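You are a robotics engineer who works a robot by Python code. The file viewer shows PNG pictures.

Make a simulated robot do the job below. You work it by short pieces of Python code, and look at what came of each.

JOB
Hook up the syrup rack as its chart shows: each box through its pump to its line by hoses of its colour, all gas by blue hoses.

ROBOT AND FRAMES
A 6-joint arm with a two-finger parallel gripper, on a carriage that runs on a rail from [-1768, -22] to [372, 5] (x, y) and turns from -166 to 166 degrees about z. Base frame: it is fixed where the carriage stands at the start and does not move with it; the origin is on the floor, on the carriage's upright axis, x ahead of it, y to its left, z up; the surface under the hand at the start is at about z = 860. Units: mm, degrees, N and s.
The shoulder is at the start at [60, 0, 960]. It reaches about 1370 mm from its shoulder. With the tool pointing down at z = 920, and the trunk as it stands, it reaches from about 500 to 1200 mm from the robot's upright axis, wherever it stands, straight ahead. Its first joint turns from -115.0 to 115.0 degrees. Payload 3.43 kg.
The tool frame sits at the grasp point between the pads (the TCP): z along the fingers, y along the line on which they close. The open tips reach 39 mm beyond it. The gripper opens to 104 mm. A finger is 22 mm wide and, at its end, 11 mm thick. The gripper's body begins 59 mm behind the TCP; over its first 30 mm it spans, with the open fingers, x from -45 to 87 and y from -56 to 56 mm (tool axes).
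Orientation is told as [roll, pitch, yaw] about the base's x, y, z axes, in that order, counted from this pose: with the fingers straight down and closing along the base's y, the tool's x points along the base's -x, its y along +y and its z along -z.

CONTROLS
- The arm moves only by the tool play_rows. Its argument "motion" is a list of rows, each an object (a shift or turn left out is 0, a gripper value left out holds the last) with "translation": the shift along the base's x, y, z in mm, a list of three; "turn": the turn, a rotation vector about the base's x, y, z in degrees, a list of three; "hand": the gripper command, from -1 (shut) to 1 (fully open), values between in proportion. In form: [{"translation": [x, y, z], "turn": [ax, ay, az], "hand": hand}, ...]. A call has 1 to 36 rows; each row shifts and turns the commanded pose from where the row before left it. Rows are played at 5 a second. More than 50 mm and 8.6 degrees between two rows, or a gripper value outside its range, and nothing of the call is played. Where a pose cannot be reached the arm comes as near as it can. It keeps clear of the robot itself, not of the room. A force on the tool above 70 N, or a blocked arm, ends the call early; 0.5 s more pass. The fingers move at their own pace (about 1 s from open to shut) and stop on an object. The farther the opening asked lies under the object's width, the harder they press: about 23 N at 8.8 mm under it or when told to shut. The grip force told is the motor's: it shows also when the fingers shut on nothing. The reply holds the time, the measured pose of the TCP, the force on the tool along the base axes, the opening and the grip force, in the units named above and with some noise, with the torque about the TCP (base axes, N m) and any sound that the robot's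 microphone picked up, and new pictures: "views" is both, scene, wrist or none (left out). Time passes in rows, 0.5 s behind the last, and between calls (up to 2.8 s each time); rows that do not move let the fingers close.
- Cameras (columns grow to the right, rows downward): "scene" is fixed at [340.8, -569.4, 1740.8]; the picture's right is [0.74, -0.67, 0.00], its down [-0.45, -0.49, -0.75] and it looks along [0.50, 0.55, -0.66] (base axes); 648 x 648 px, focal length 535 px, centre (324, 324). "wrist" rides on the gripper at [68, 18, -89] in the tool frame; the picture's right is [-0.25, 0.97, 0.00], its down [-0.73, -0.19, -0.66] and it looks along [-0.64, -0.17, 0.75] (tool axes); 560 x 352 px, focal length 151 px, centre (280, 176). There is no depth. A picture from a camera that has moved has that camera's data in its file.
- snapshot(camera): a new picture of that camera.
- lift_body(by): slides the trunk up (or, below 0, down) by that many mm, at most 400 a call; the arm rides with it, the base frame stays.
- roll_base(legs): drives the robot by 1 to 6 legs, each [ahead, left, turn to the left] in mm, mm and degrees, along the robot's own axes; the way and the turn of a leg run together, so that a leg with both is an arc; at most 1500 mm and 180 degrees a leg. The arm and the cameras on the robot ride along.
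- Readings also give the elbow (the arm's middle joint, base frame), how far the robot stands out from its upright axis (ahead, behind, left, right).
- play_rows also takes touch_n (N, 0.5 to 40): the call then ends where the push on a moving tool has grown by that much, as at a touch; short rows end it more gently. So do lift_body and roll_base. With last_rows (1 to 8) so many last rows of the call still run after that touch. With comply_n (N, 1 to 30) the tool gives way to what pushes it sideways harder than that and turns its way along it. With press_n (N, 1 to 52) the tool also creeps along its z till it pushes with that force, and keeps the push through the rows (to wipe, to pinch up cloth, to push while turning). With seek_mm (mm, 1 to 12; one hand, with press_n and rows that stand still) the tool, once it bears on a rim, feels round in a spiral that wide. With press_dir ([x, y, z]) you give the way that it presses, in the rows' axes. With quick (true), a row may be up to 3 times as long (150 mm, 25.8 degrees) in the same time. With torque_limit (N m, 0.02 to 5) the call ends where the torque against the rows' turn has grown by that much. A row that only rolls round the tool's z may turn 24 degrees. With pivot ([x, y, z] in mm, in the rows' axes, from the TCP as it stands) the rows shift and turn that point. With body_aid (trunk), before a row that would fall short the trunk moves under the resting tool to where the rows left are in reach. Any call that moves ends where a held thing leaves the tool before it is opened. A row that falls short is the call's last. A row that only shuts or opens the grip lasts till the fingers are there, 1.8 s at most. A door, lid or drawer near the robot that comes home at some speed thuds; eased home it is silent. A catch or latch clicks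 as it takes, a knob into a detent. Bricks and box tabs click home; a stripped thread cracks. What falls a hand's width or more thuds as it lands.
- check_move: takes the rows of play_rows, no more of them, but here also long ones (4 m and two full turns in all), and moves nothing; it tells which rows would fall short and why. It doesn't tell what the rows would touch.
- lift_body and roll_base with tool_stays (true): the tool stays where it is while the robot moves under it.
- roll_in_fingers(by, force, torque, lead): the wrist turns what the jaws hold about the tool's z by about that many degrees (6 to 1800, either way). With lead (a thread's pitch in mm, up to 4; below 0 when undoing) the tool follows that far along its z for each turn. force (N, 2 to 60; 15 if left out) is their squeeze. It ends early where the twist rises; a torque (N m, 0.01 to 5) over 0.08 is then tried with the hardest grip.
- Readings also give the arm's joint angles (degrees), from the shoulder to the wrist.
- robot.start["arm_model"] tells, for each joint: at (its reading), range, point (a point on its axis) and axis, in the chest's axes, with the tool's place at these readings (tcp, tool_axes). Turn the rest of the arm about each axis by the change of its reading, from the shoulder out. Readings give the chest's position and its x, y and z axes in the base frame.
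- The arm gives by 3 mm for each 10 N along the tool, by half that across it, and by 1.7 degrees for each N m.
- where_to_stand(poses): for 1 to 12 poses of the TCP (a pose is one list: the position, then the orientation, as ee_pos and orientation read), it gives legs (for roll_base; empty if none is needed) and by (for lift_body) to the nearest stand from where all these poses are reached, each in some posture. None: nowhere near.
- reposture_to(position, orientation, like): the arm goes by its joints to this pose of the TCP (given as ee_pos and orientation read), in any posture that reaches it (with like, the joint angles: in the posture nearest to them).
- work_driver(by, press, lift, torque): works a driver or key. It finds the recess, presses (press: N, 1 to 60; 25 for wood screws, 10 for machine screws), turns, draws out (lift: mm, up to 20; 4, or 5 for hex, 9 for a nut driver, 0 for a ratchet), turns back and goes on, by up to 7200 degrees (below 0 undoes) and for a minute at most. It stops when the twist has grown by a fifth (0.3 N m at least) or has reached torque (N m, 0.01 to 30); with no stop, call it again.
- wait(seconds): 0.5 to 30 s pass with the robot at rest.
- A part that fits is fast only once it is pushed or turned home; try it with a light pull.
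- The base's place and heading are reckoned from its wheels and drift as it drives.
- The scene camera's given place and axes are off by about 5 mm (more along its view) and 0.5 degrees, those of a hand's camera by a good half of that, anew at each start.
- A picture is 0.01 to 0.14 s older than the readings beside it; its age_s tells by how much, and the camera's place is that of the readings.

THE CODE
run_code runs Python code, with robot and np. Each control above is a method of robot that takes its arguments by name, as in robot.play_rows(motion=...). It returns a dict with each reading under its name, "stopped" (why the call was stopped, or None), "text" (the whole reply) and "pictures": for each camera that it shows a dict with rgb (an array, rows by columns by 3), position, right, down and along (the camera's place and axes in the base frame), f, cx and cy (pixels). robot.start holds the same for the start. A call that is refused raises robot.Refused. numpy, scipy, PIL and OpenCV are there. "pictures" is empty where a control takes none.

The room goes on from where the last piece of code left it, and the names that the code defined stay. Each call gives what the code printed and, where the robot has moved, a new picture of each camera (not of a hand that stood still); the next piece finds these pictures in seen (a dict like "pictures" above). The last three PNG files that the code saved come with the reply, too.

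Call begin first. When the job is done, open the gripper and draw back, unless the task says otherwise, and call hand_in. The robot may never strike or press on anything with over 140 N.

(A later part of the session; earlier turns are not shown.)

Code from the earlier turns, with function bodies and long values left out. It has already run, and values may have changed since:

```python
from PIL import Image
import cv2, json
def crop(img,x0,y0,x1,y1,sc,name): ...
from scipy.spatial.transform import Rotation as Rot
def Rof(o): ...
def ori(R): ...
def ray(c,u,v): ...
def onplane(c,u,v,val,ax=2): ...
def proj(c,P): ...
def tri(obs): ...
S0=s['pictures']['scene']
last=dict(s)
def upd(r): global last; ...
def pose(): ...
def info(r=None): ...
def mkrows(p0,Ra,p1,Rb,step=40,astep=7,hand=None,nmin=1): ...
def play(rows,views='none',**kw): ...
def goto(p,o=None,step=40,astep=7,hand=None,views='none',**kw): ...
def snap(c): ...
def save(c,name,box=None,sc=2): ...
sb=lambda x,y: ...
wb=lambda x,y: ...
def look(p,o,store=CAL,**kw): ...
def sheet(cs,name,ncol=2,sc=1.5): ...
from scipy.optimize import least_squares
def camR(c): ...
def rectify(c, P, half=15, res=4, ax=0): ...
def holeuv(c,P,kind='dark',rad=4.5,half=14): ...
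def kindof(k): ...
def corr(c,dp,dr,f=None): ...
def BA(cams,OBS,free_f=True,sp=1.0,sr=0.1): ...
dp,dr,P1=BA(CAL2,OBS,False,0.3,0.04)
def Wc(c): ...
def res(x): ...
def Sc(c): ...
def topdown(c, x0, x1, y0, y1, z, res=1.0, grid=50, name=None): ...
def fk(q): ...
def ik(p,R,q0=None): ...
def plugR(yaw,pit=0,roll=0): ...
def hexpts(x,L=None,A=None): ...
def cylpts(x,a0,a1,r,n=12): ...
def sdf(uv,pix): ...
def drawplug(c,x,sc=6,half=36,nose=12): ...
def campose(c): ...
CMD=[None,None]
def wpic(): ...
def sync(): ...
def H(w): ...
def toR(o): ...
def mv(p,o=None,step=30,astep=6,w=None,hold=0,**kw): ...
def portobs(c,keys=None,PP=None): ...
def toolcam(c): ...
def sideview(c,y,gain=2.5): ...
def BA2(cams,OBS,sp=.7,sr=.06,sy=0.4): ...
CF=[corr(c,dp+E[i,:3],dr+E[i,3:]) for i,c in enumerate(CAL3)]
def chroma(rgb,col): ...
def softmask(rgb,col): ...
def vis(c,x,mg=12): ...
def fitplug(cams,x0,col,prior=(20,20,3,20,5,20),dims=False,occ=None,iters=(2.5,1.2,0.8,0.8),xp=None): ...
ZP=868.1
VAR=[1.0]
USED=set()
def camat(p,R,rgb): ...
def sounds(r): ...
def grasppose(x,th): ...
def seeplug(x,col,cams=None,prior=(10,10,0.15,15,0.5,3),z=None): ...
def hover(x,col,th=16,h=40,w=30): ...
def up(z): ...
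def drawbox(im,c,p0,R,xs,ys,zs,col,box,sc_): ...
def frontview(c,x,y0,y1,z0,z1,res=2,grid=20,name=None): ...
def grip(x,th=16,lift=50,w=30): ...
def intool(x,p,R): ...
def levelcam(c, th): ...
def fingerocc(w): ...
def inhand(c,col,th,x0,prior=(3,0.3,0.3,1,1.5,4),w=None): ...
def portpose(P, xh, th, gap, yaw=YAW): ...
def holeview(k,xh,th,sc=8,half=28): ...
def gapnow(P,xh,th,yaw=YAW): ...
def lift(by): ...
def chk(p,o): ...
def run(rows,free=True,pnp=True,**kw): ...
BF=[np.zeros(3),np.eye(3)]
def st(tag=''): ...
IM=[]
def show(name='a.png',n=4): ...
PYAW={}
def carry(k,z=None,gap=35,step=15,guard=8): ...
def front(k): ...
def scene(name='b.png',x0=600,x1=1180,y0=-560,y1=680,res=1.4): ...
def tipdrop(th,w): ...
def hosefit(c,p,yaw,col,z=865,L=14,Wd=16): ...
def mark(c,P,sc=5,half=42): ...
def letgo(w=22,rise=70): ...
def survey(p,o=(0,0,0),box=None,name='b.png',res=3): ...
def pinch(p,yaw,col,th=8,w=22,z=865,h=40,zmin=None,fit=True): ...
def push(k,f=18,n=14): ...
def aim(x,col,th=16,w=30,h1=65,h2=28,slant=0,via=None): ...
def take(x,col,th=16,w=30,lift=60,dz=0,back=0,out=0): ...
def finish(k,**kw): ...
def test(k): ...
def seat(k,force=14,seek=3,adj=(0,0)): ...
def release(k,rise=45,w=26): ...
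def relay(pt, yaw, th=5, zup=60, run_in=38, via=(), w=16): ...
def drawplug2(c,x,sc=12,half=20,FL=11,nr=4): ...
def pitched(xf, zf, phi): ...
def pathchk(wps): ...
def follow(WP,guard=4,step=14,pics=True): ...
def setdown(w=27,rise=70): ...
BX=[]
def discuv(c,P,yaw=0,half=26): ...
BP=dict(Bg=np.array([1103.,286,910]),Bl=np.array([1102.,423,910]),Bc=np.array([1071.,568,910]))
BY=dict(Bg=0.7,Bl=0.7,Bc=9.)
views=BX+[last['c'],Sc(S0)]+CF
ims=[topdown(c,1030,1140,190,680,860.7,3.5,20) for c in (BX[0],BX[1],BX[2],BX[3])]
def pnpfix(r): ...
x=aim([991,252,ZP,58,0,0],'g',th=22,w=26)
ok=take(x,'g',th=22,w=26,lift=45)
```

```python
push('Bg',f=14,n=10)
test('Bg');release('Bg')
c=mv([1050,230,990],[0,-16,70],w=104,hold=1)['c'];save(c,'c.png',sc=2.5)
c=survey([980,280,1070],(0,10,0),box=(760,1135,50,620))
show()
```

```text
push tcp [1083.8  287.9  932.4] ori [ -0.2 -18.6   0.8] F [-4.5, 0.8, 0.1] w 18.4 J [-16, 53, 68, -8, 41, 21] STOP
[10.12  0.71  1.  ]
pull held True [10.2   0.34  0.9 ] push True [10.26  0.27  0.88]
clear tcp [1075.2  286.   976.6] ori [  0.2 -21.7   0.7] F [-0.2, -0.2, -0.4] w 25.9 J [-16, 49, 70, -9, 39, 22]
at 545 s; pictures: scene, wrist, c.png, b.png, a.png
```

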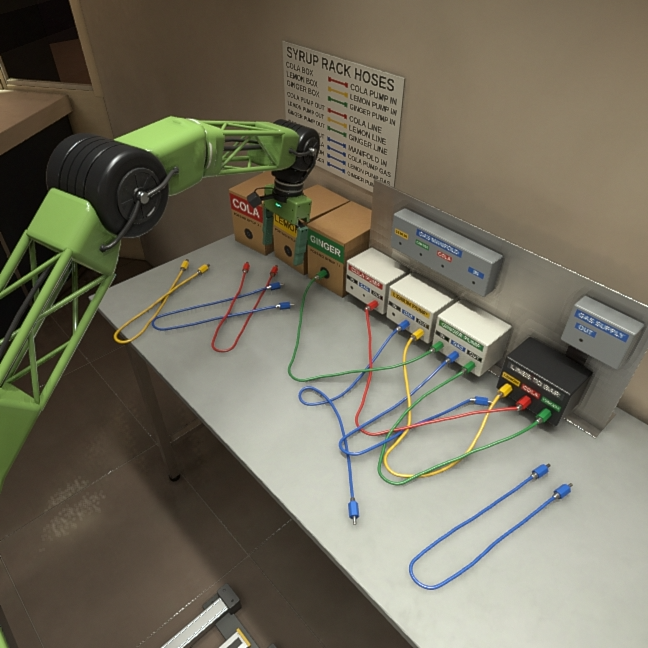

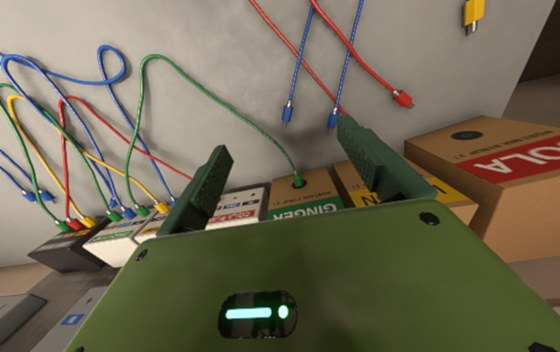

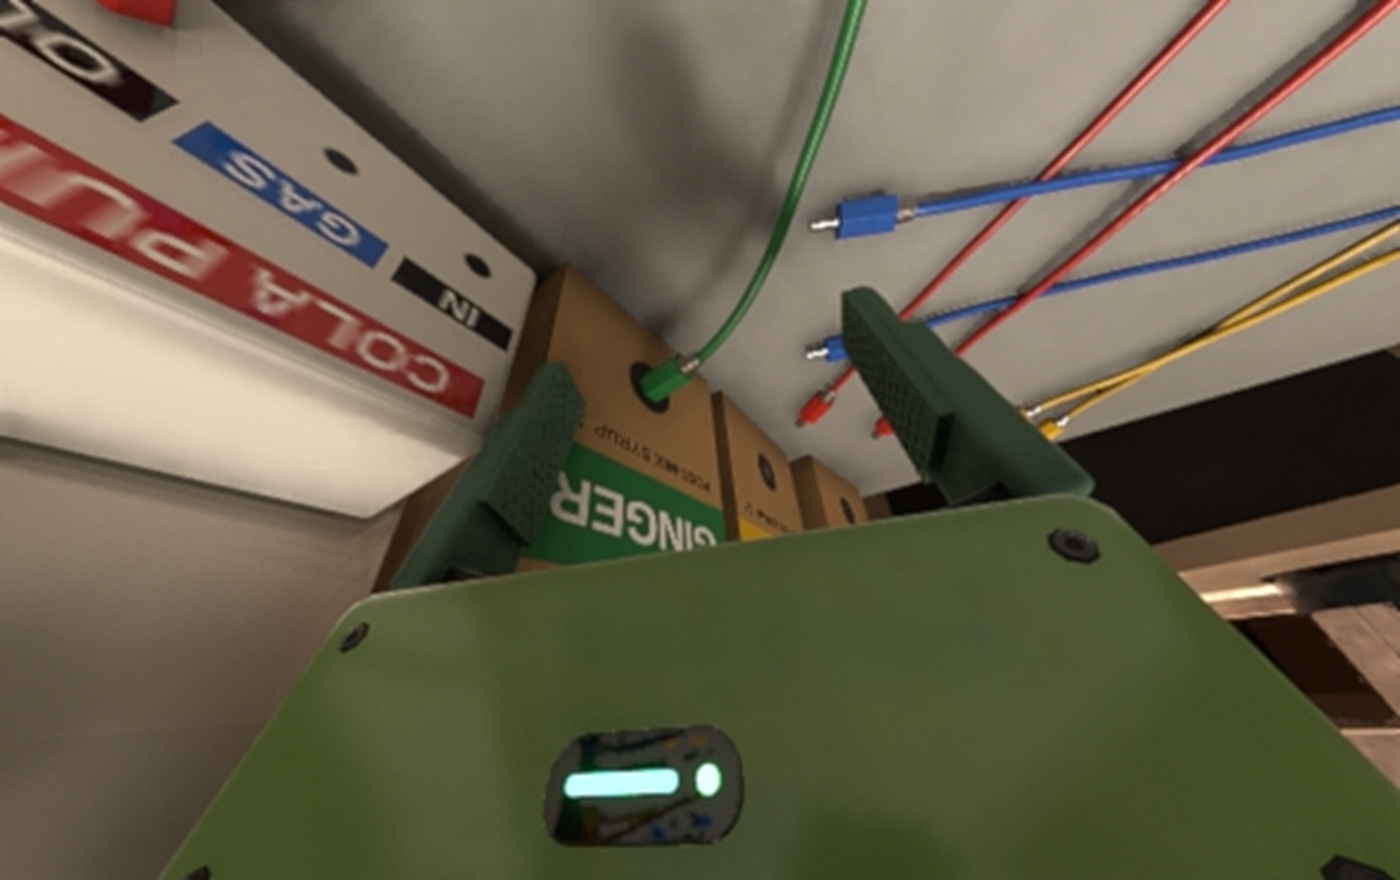

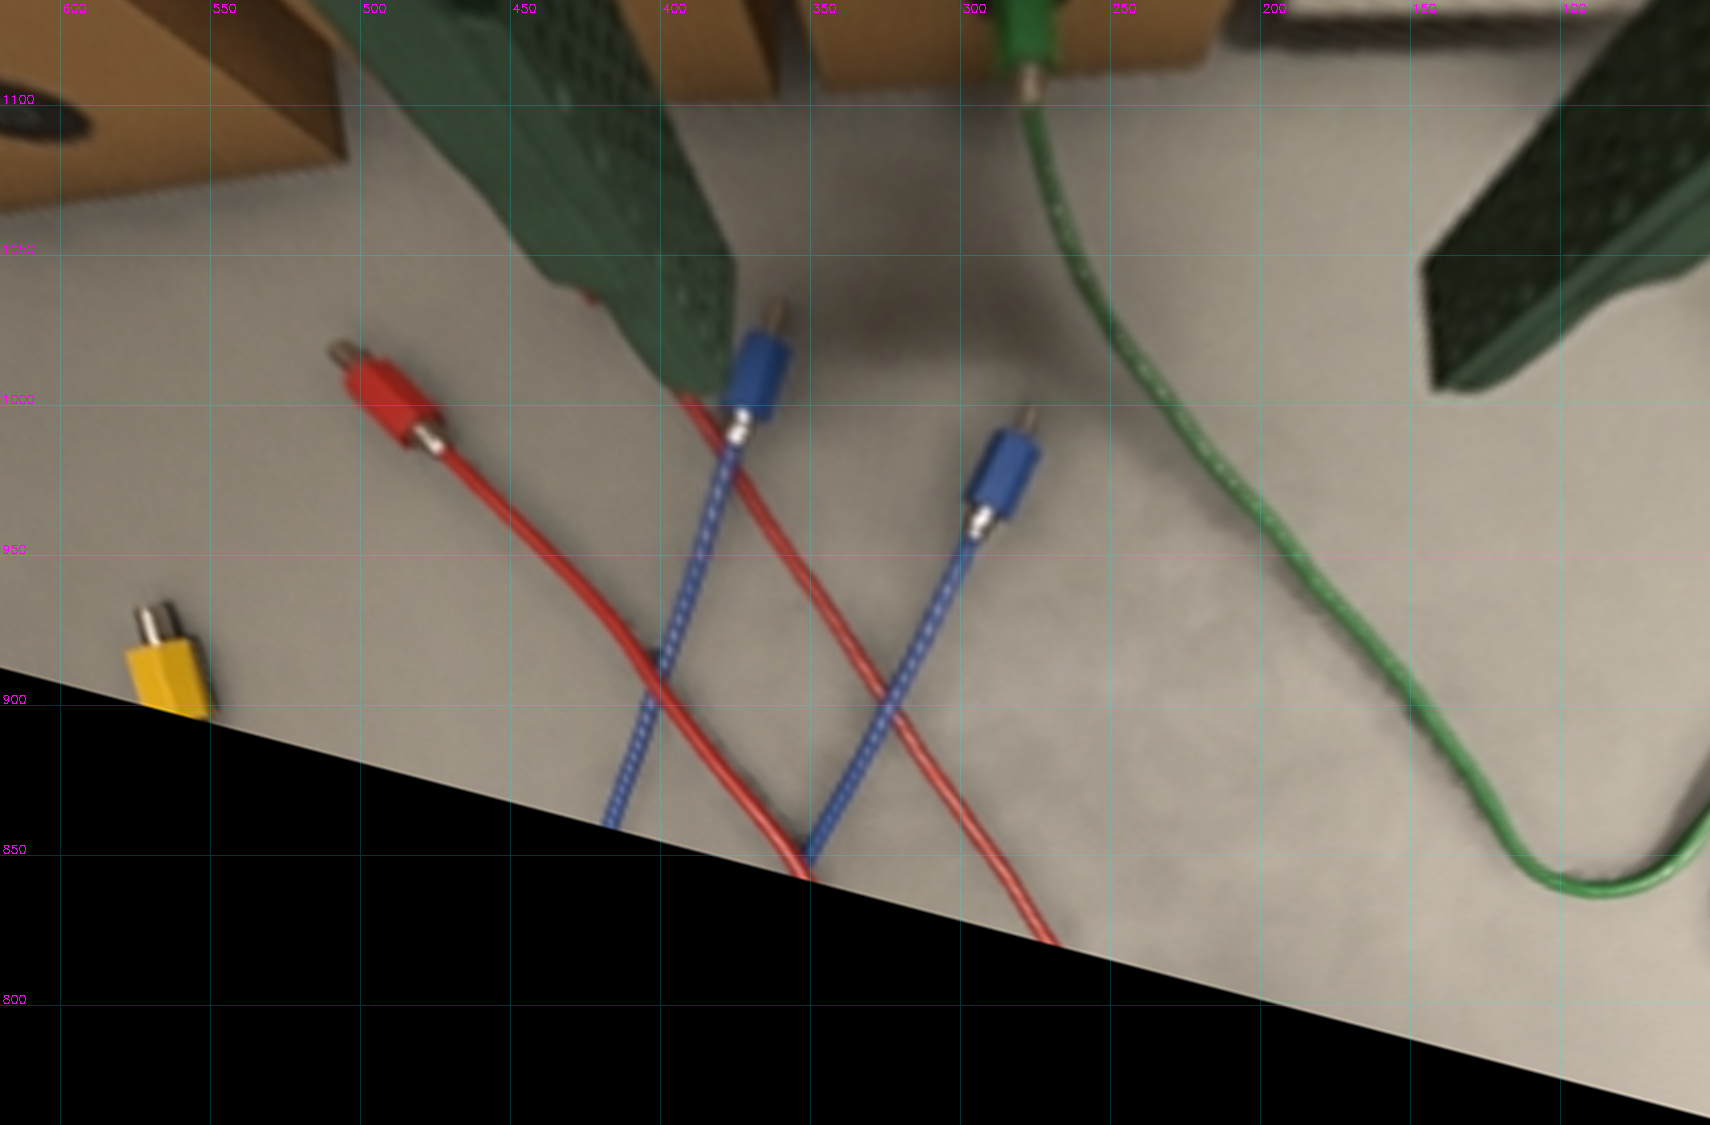

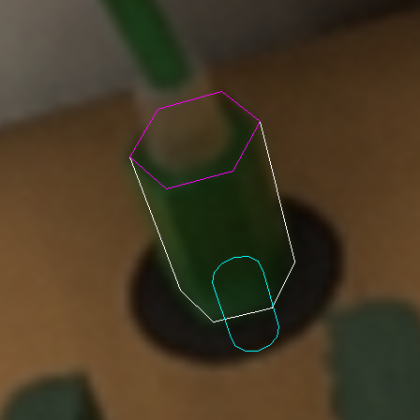

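```python
OBST=[('pumps',[1112.5,0],0.75,(0,100,-206,203),(897,989)),('lines',[1117,-317],0.75,(0,100,-68,68),(897,993)),('manifold',[1163.3,-17],0.75,(0,50,-135,135),(1045,1135)),
('supply',[1167.5,-377],0.75,(0,50,-68,68),(1045,1140)),('gbox',[1109,283],3.6,(0,160,-66,66),(860,1014)),('lbox',[1103.4,425.3],0.75,(0,160,-66,66),(860,1014)),('cbox',[1074.4,571.8],8.6,(0,160,-66,66),(860,1014)),
('panel',[1205,-120],0.75,(0,60,-340,340),(860,1200)),('wall',[1255,0],0.75,(0,200,-2000,2000),(0,3000))]
def grippts(w):
    L=22.7+(w-14)*0.16;P=[]
    for x in(-26,26):
        for y in np.linspace(-53,53,9):
            for z in(-59,-84,-108): P.append((x,y,z))
    for y in(-14,14):
        for z in(-68,-110): P.append((-45,y,z))
    for x in(50,87):
        for y in(0,36):
            for z in(-72,-110): P.append((x,y,z))
    for x in(-11,11):
        for s_ in(-1,1):
            for z in np.linspace(-59,L-1,7):
                for y in (w/2,w/2+(11 if z>0 else 15)): P.append((x,s_*y,z))
    for a in np.arange(12)*np.pi/6:
        for z,r_ in((-115,35),(-150,36),(-170,45),(-215,62),(-270,62)): P.append((r_*np.cos(a),r_*np.sin(a),z))
    return np.array(P,float)
def clearance(p,R,w):
    P=p+grippts(w)@R.T;best=(1e9,None)
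    for n,o,yaw,(x0,x1,y0,y1),(z0,z1) in OBST:
        Q=(P-np.r_[o,0])@plugR(yaw)
        d=np.stack([np.maximum(x0-Q[:,0],Q[:,0]-x1),np.maximum(y0-Q[:,1],Q[:,1]-y1),np.maximum(z0-Q[:,2],Q[:,2]-z1)],1)
        dd=(np.linalg.norm(np.maximum(d,0),axis=1)+np.minimum(d.max(1),0)).min()
        if dd<best[0]: best=(dd,n)
    return best
WCMD=[104.]
def mv(p,o=None,step=30,astep=6,w=None,hold=0,mind=1.0,**kw):
    Rb=toR(o);ww=max(last['grip_width'],w or 0);p=np.array(p,float)
    rv=Rot.from_matrix(Rb@CMD[1].T).as_rotvec();d0=clearance(CMD[0],CMD[1],last['grip_width'])[0]
    for f in np.linspace(0.1,1,10):
        d,n=clearance(CMD[0]+(p-CMD[0])*f,Rot.from_rotvec(rv*f).as_matrix()@CMD[1],ww)
        if d<min(mind,d0-1.5): raise Exception('too near %s: %.1f at %.1f'%(n,d,f))
    rows=mkrows(CMD[0],CMD[1],p,Rb,step,astep,None if w is None else H(w))+[{}]*hold
    return run(rows,**kw)
print(clearance(np.array([1050,230,990.]),Rof([0,-16,70]),104))
mv([880,130,1150],[0,-10,0],w=104)
def turn(a):
    r=upd(robot.roll_base(legs=[[0,0,a]]));print(r['stopped'],r['robot x, y, heading'],r['ee_pos'],r['orientation'])
    c=wpic();CMD[:]=[BF[1]@c['tcp']+BF[0],BF[1]@c['R']];VAR[0]=1
    run([dict(translation=[0,0,1]),{}],pnp=False)
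turn(16.5);st()
LV=[]
for p,o in [([1010,120,1000],[0,-28,0]),([1030,60,1110],[0,-30,0]),([1000,400,985],[0,-28,15]),([980,520,985],[0,-28,10])]:
    LV.append(mv(p,o,hold=1,pnp=False)['c']);st()
sheet(LV,'c.png')
```

```text
(np.float64(-3.736296009568664), 'gbox')
None [-1.7, -2.3, 16.0] [808.7, 369.9, 1151.1] [-0.2, -9.6, 16.2]
 tcp [ 809.8  370.4 1151.3] ori [-0.1 -9.7 16.2] F [-0.2, -0.3, 0.3] w 104.1 J [-9, 28, 90, -2, 51, 10] 
 tcp [1009.6  118.1  998.4] ori [ -0.2 -28.    0.1] F [0.1, -0.4, 0.8] w 104.1 J [9, 40, 91, -9, 21, 14] 
 tcp [1030.7   59.6 1111.4] ori [  0.1 -30.    0.1] F [-0.1, 0.3, 0.5] w 104.1 J [13, 36, 83, -2, 29, 4] 
 tcp [997.1 401.1 985.5] ori [ -0.2 -28.   14.8] F [-0.1, 0.5, -0.2] w 104.1 J [-7, 45, 82, -9, 25, 15] 
 tcp [979.8 522.1 984.8] ori [ -0.1 -27.9  10.4] F [0.4, -0.1, 0.6] w 104.1 J [-14, 48, 74, -17, 32, 33]
at 558 s; pictures: scene, wrist, c.png
```

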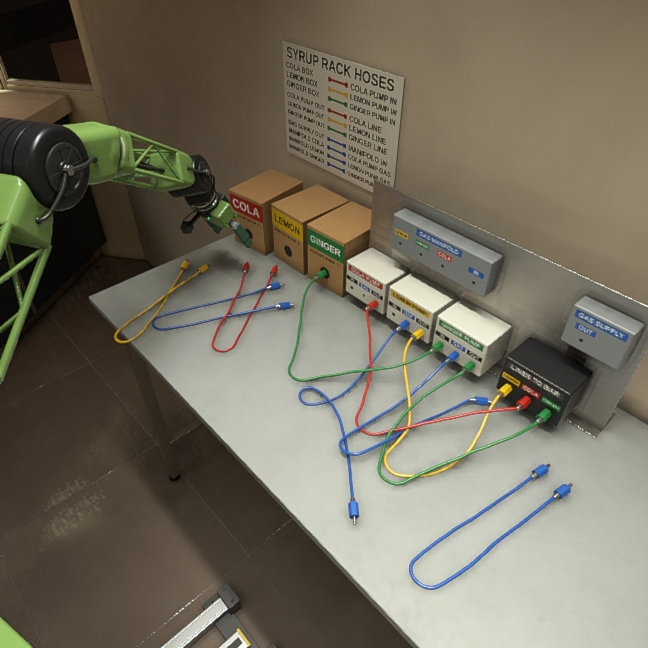

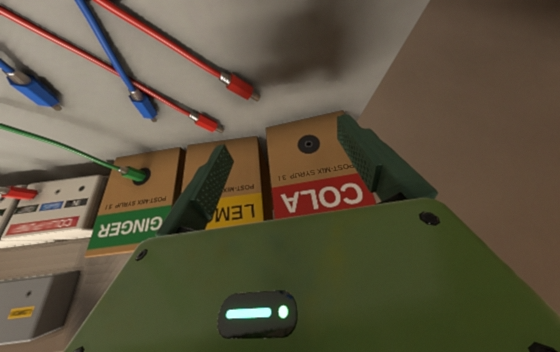

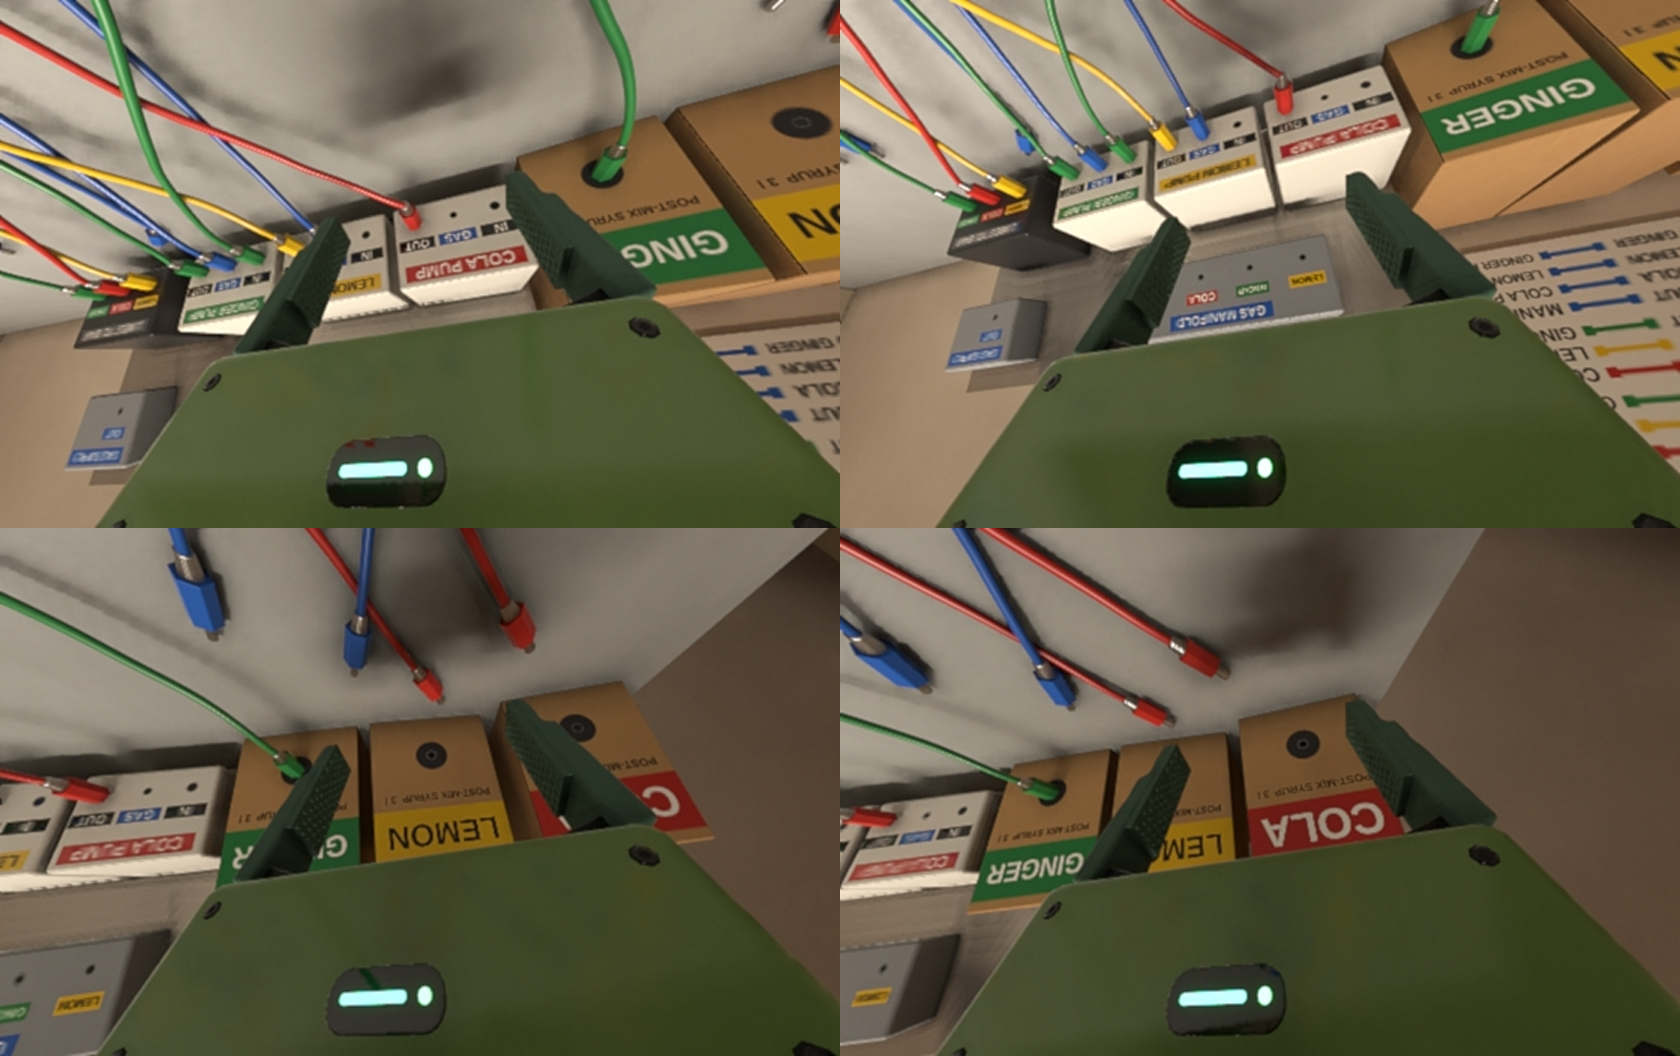

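```python
def drift(views):
    ob=[]
    for i,c in enumerate(views):
        for k in P1:
            if k in USED or (P1[k]-c['position'])@c['along']<20 or np.linalg.norm(P1[k]-c['position'])>380: continue
            if k[0]=='B':
                uv,q=discuv(c,P1[k],PYAW[k],30)
                if uv is not None and q>0.95: ob.append((i,k,uv,0.5))
            else:
                kd,rad=kindof(k);uv,q=holeuv(c,P1[k],kd,rad,18)
                if uv is not None and q>(0.9 if kd=='dark' else 0.78): ob.append((i,k,uv,0.15))
    print([(o[0],o[1]) for o in ob]);m=len(views)
    def res(x):
        Rz=plugR(x[2]);t=np.r_[x[:2],0];E=x[3:].reshape(m,3)
        cs=[camat(Rz@c['tcp']+t+E[i],Rz@c['R'],None) for i,c in enumerate(views)]
        return np.r_[np.concatenate([(proj(cs[i],P1[k])-uv)/s_ for i,k,uv,s_ in ob]),x[:2]/4,x[2]/0.7,E.ravel()/0.6]
    o=least_squares(res,np.zeros(3+3*m),loss='soft_l1',f_scale=2);x=o.x
    print('drift',x[:3],'rms',np.sqrt(np.mean(o.fun**2)),x[3:].reshape(m,3))
    Rz=plugR(x[2]);t=np.r_[x[:2],0]
    BF[:]=[Rz@BF[0]+t,Rz@BF[1]];CMD[:]=[Rz@CMD[0]+t,Rz@CMD[1]]
drift(LV)
mv([850,400,1080],[0,5,10])
c=mv([820,420,1080],[0,25,10],hold=1)['c'];st();topdown(c,570,1000,200,700,865,2.5,50,'b.png');
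```

```text
[(0, 'cGAS'), (0, 'cIN'), (0, 'lIN'), (1, 'Mc'), (1, 'Mg'), (1, 'Ml'), (1, 'cGAS'), (1, 'cIN'), (1, 'lIN'), (2, 'cGAS'), (2, 'cIN'), (2, 'Bl'), (3, 'Bc')]
drift [ 0.48 -2.09  0.08] rms 0.5778285097270812 [[-0.29 -1.3   0.24]
 [ 0.41  0.54  0.1 ]
 [-0.25 -0.05 -0.49]
 [ 0.15  0.41  0.44]]
 tcp [ 821.6  417.8 1078. ] ori [-0.  24.9 10.2] F [0.3, 0.4, 0.2] w 104.1 J [-10, 44, 70, 6, 89, 14]
at 561 s; pictures: scene, wrist, b.png
```

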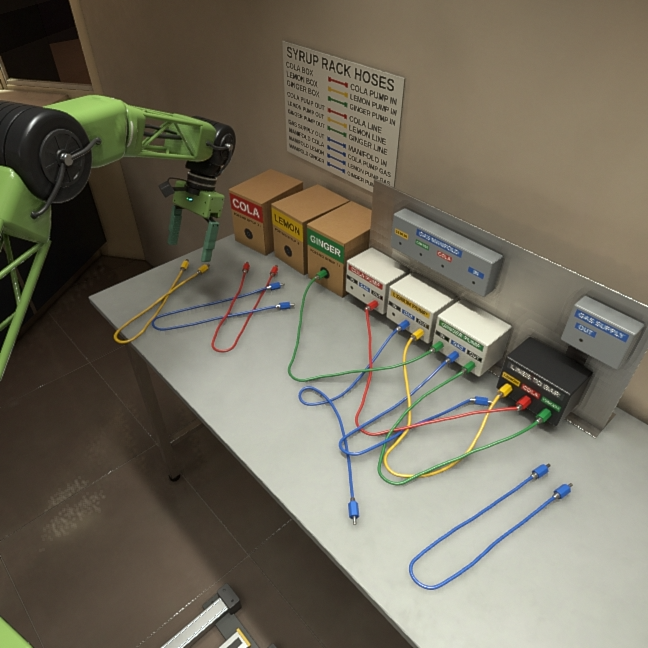

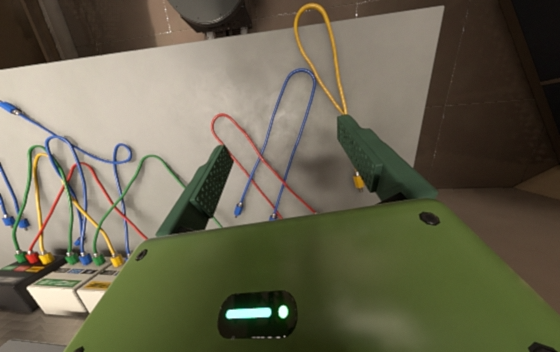

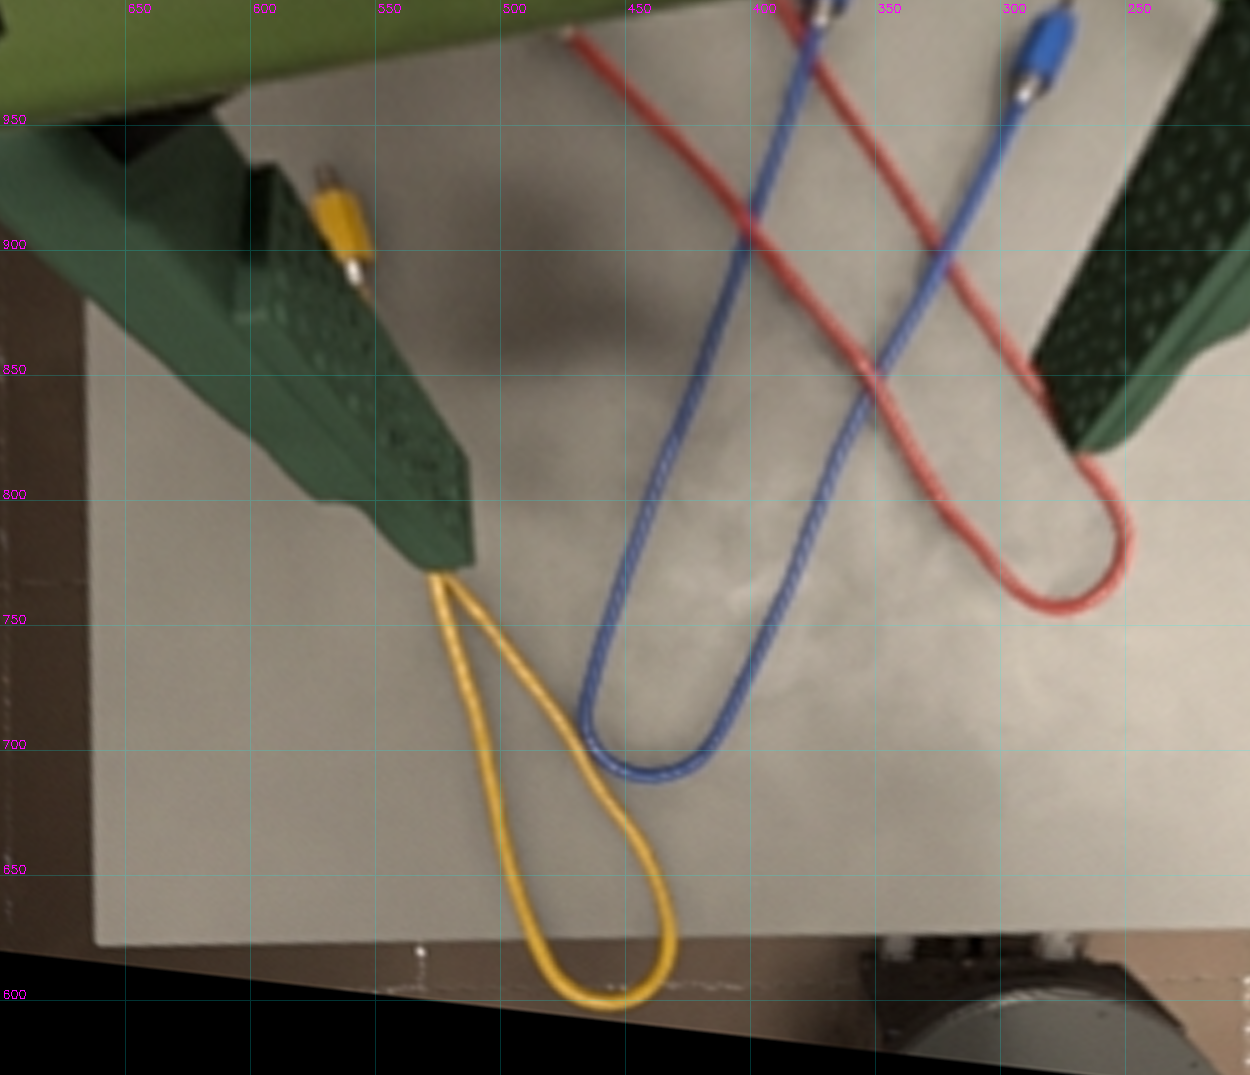

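```python
def scpic(box=(60,100,480,520)):
    IM.append(cv2.resize(snap('scene')['rgb'][box[1]:box[3],box[0]:box[2]],(420,420),interpolation=cv2.INTER_CUBIC))
def follow(WP,guard=4,step=14,pics=True,box=(130,180,550,600)):
    for p,o in WP:
        p0,Ra=CMD[0].copy(),CMD[1].copy();Rb=toR(o);n=int(max(1,np.ceil(np.linalg.norm(np.array(p)-p0)/60)))
        rv=Rot.from_matrix(Rb@Ra.T).as_rotvec()
        for i in range(1,n+1):
            r=mv(p0+(np.array(p)-p0)*i/n,Rot.from_rotvec(rv*i/n).as_matrix()@Ra,step=step,astep=5)
            if r['stopped'] or np.linalg.norm(r['wrist_force'])>guard: st('PULL');return False
        st('wp')
        if pics: scpic(box)
    return True
mv([720,420,1000],[0,0,68],w=16)
if pinch([691.5,429],70,'b',th=0,w=16,fit=False):
    ok=follow([([705,424,960],[0,0,70]),([745,412,1070],[0,0,70]),([790,400,1190],[0,0,70]),([800,395,1310],[0,0,70])],step=10,box=(60,60,400,400))
show()
```

```text
hose [691.5 429. ] 70
down 4.8 tcp [693.4 432.  889.3] ori [-0.1 -0.  70. ] F [-1.1, 0.6, 1.8] w 15.8 J [-17, 39, 108, 0, 32, -36] STOP
pinch tcp [693.8 431.7 887.6] ori [-0.2 -0.  70. ] F [-0.1, -0.3, 0.5] w 0.0 J [-17, 39, 108, 0, 32, -36]
at 569 s; pictures: scene, wrist, a.png
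```

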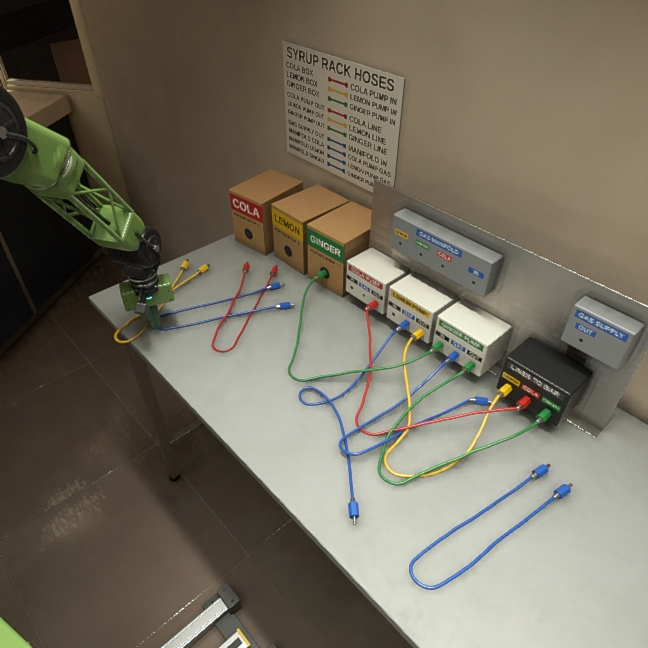

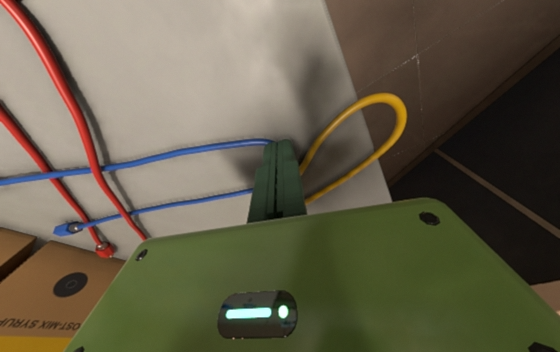

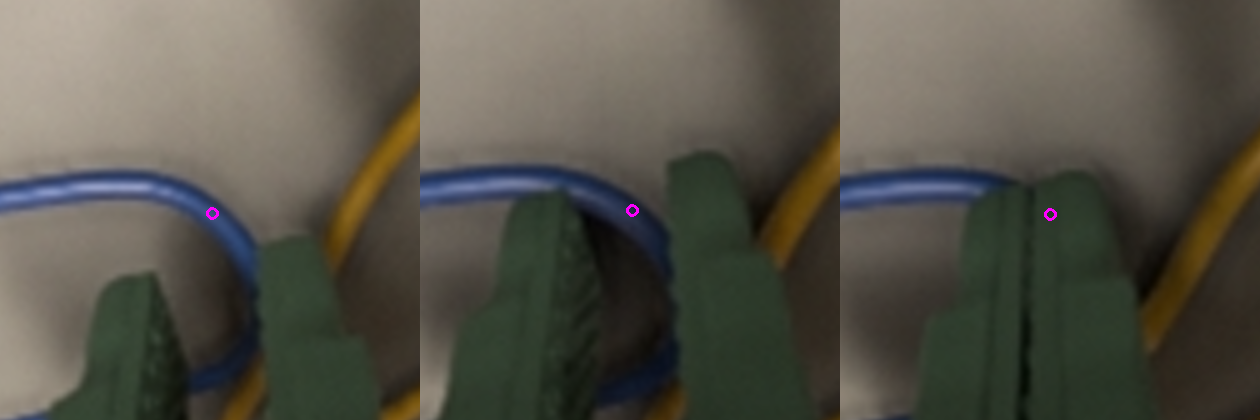

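```python
letgo(w=16,rise=50)
c=mv([700,440,950],[0,15,70],w=104,hold=1)['c'];topdown(c,640,760,370,500,864,7,10,'b.png');IM.clear()
```

```text
at 573 s; pictures: scene, wrist, b.png
```

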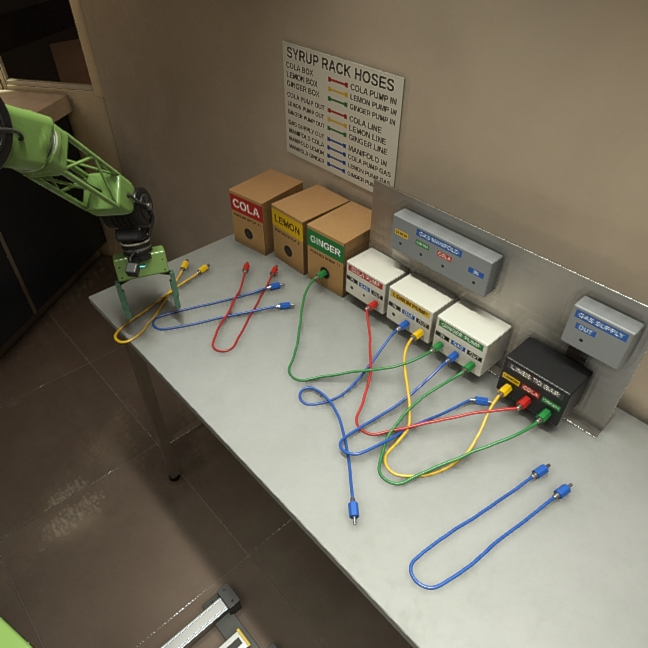

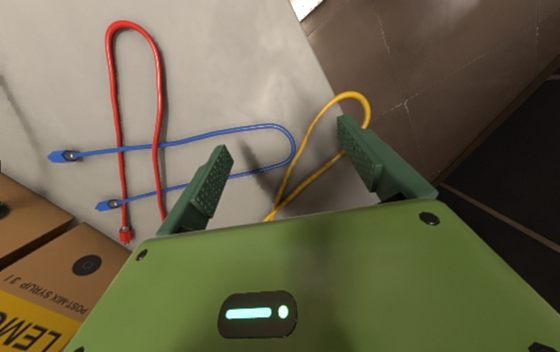

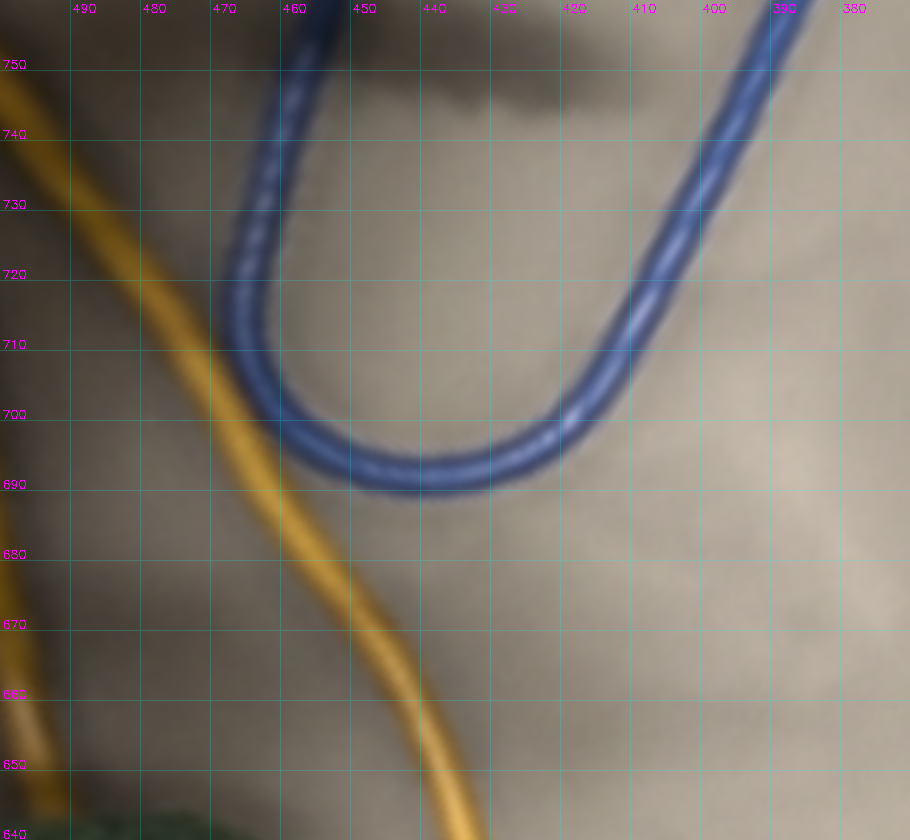

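```python
if pinch([693.6,429],98,'b',th=0,w=16,fit=False):
    ok=follow([([705,424,960],[0,0,98]),([745,412,1070],[0,0,98]),([790,400,1190],[0,0,98]),([800,395,1310],[0,0,98])],step=10,box=(60,60,400,400))
show()
```

```text
hose [693.6 429. ] 98
down -0.6 tcp [693.3 431.1 883.9] ori [ 0.  -0.  98.3] F [0.1, 0.6, 0.5] w 15.9 J [-17, 39, 108, 0, 32, -65] STOP
pinch tcp [693.3 431.8 883.4] ori [-0.2  0.1 98.3] F [-0.1, -0.4, -0.4] w 5.3 J [-17, 39, 108, 0, 32, -64] 
wp tcp [704.2 425.2 960. ] ori [-0.1  0.  97.7] F [1.4, -0.7, -0.1] w 5.3 J [-16, 35, 105, 0, 39, -65] 
wp tcp [ 745.9  412.4 1070.2] ori [ 0.4  0.3 98.3] F [-0.1, 0.2, 0.1] w 5.3 J [-14, 31, 95, 0, 53, -68] 
wp tcp [ 790.   400.8 1190.1] ori [-0.  -0.1 97.9] F [0.3, 0.5, -0.9] w 5.3 J [-11, 29, 82, 0, 67, -70] 
wp tcp [ 799.9  394.7 1309.7] ori [ 0.3  0.1 97.9] F [-0.3, -0.3, -0.1] w 5.3 J [-11, 28, 69, 0, 82, -70]
at 595 s; pictures: scene, wrist, a.png
```

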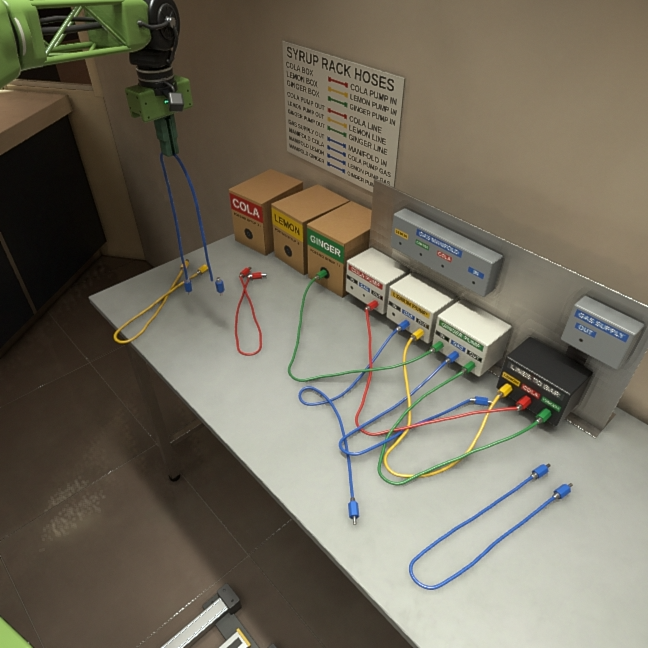

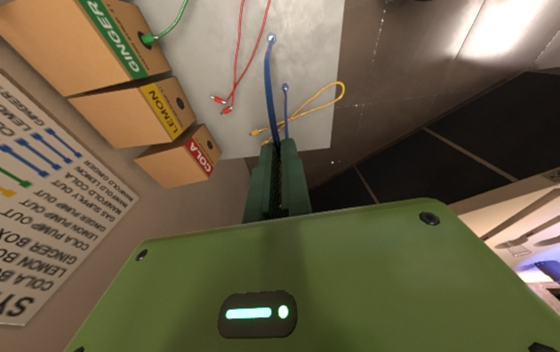

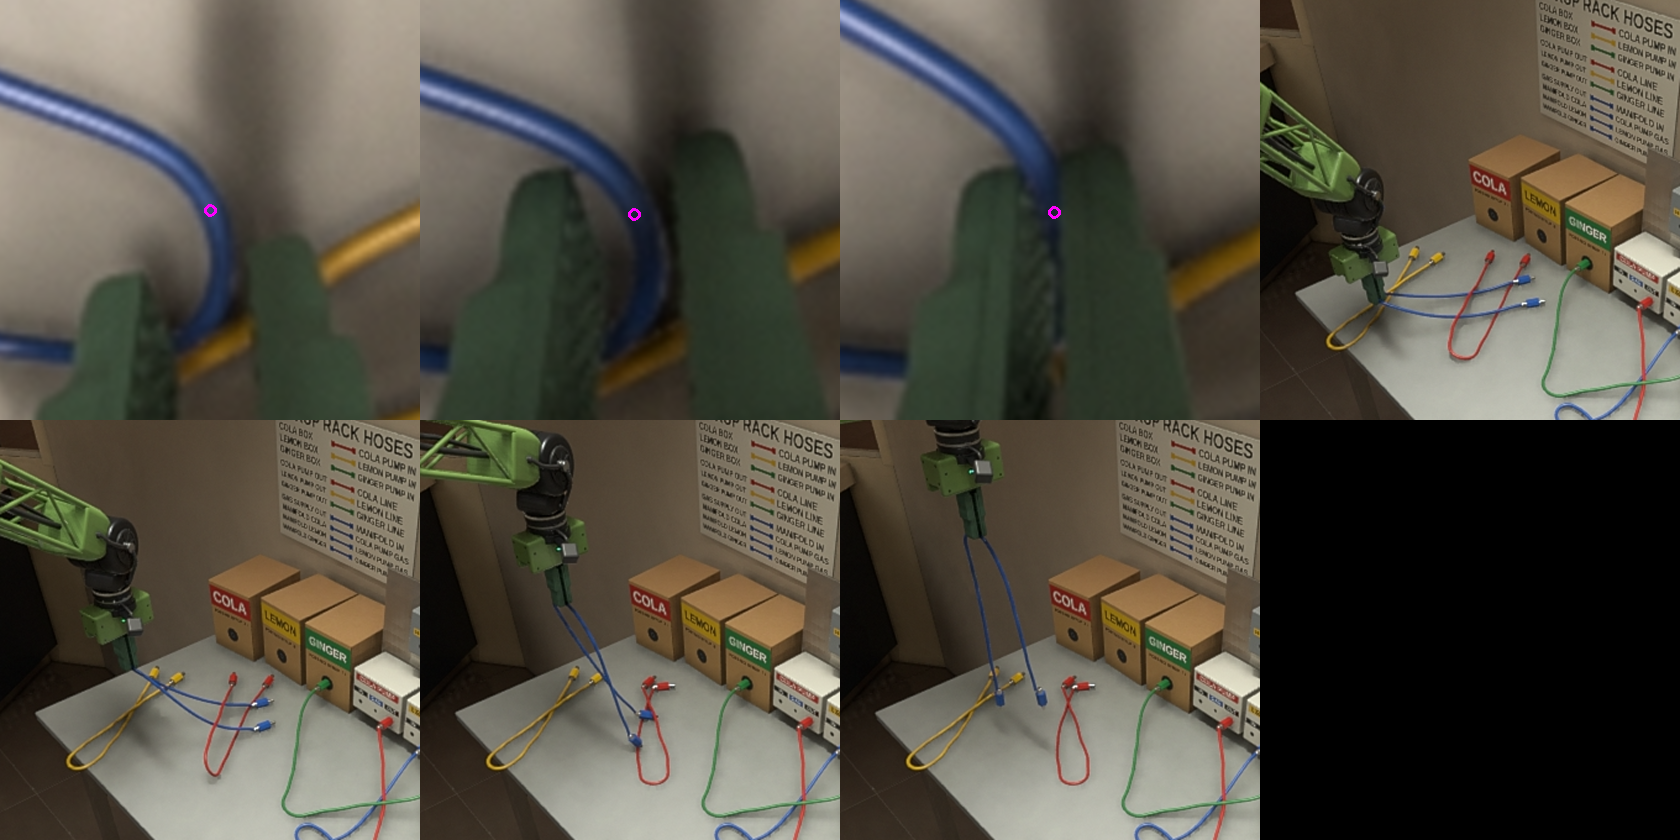

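```python
Z0=883.5
ok=follow([([700,0,1300],[0,0,15])],step=12)
upd(robot.wait(seconds=2));scpic((130,180,550,600))
c=run([{}])['c'];IM.append(cv2.resize(c['rgb'][0:200,180:380],(420,420)));show()
```

```text
wp tcp [ 700.9    1.3 1300.6] ori [ 0.1 -0.1 14.9] F [0.5, 0.0, 0.2] w 5.3 J [17, 12, 96, 0, 70, -16]
at 612 s; pictures: scene, wrist, a.png
```

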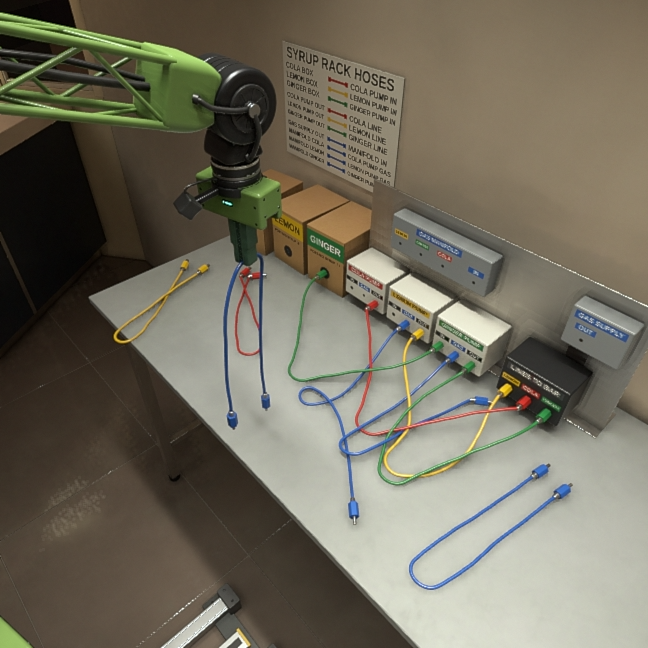

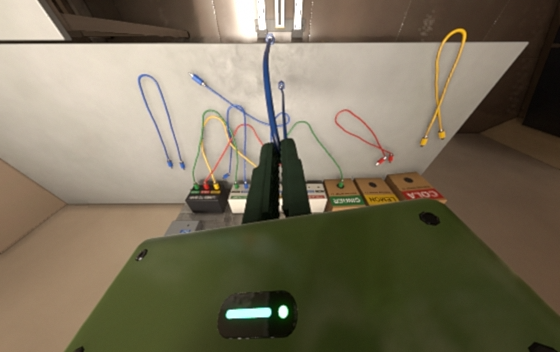

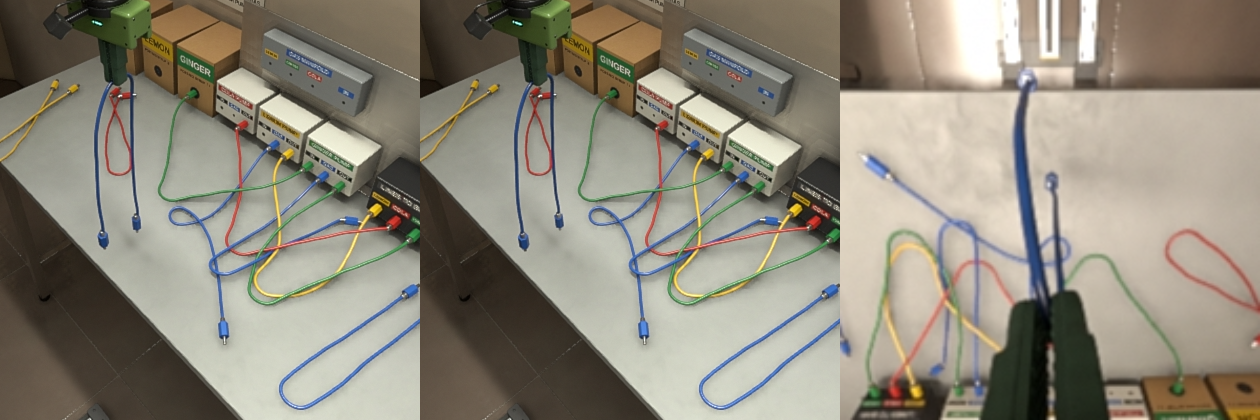

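```python
sc_=Sc(snap('scene'));c=last['c']
print(tri([(sc_,232,421),(c,269.5,38)]));print(tri([(sc_,266,401),(c,281,86.5)]))
```

```text
(array([621.35, -18.74, 987.77]), [array([ 0.1, -0. ]), array([ 0. , -0.1])])
(array([711.84,   5.82, 949.36]), [array([ 0.3, -0.1]), array([ 0.1, -0.2])])
at 615 s; pictures: none, as the robot has not moved
```

```python
ok=follow([([752,-15,1300],[0,0,15]),([752,-15,1245],[0,0,15])],step=6,pics=False)
ok=ok and follow([([750,45,1195],[0,0,15]),([740,140,1145],[0,0,15]),([725,240,1060],[0,0,15]),([712,310,970],[0,0,15]),([705,355,900],[0,0,15])],step=8,box=(100,200,460,560))
r=mv([705,360,Z0+1],step=2,touch_n=3);st()
letgo(w=18)
c=mv([850,230,1080],[0,25,10],w=104,hold=1)['c'];st();topdown(c,600,1080,-120,560,865,2.2,50,'b.png');show()
```

```text
wp tcp [ 750.9  -14.7 1298.8] ori [ 0.2 -0.1 14.9] F [-0.4, -0.2, 0.2] w 5.3 J [18, 16, 91, 0, 72, -17] 
wp tcp [ 752.   -16.3 1245. ] ori [-0.2  0.3 15. ] F [0.2, -0.5, -0.5] w 5.3 J [18, 17, 95, 0, 66, -17] 
wp tcp [ 750.1   44.2 1194.2] ori [ 0.1 -0.1 14.9] F [0.8, 0.1, -0.6] w 5.3 J [13, 19, 100, 0, 60, -12] 
wp tcp [ 739.6  140.  1144.1] ori [ 0.1 -0.1 14.9] F [-0.1, 0.5, -0.9] w 5.3 J [5, 21, 104, 0, 54, -4] 
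wp tcp [ 725.4  239.4 1060.4] ori [ 0.1 -0.1 14.9] F [-0.3, -0.7, -0.4] w 5.3 J [-2, 25, 108, 0, 46, 3] 
wp tcp [712.  309.7 969.3] ori [ 0.2  0.1 15.1] F [0.1, 0.5, -0.6] w 5.3 J [-8, 31, 111, 0, 37, 8] 
wp tcp [704.8 354.9 899.7] ori [-0.3 -0.2 14.6] F [-0.2, -1.2, 1.0] w 5.3 J [-11, 36, 111, 0, 31, 13] 
 tcp [704.9 360.  885. ] ori [-0.2 -0.2 14.7] F [-0.5, -0.4, -0.6] w 5.3 J [-12, 38, 111, 0, 30, 13] 
    ['heard: thud']
 tcp [ 847.6  229.2 1081.9] ori [ 0.  24.9 10.4] F [0.1, 0.3, 0.0] w 103.9 J [1, 40, 78, 1, 86, 3]
at 649 s; pictures: scene, wrist, b.png, a.png
```

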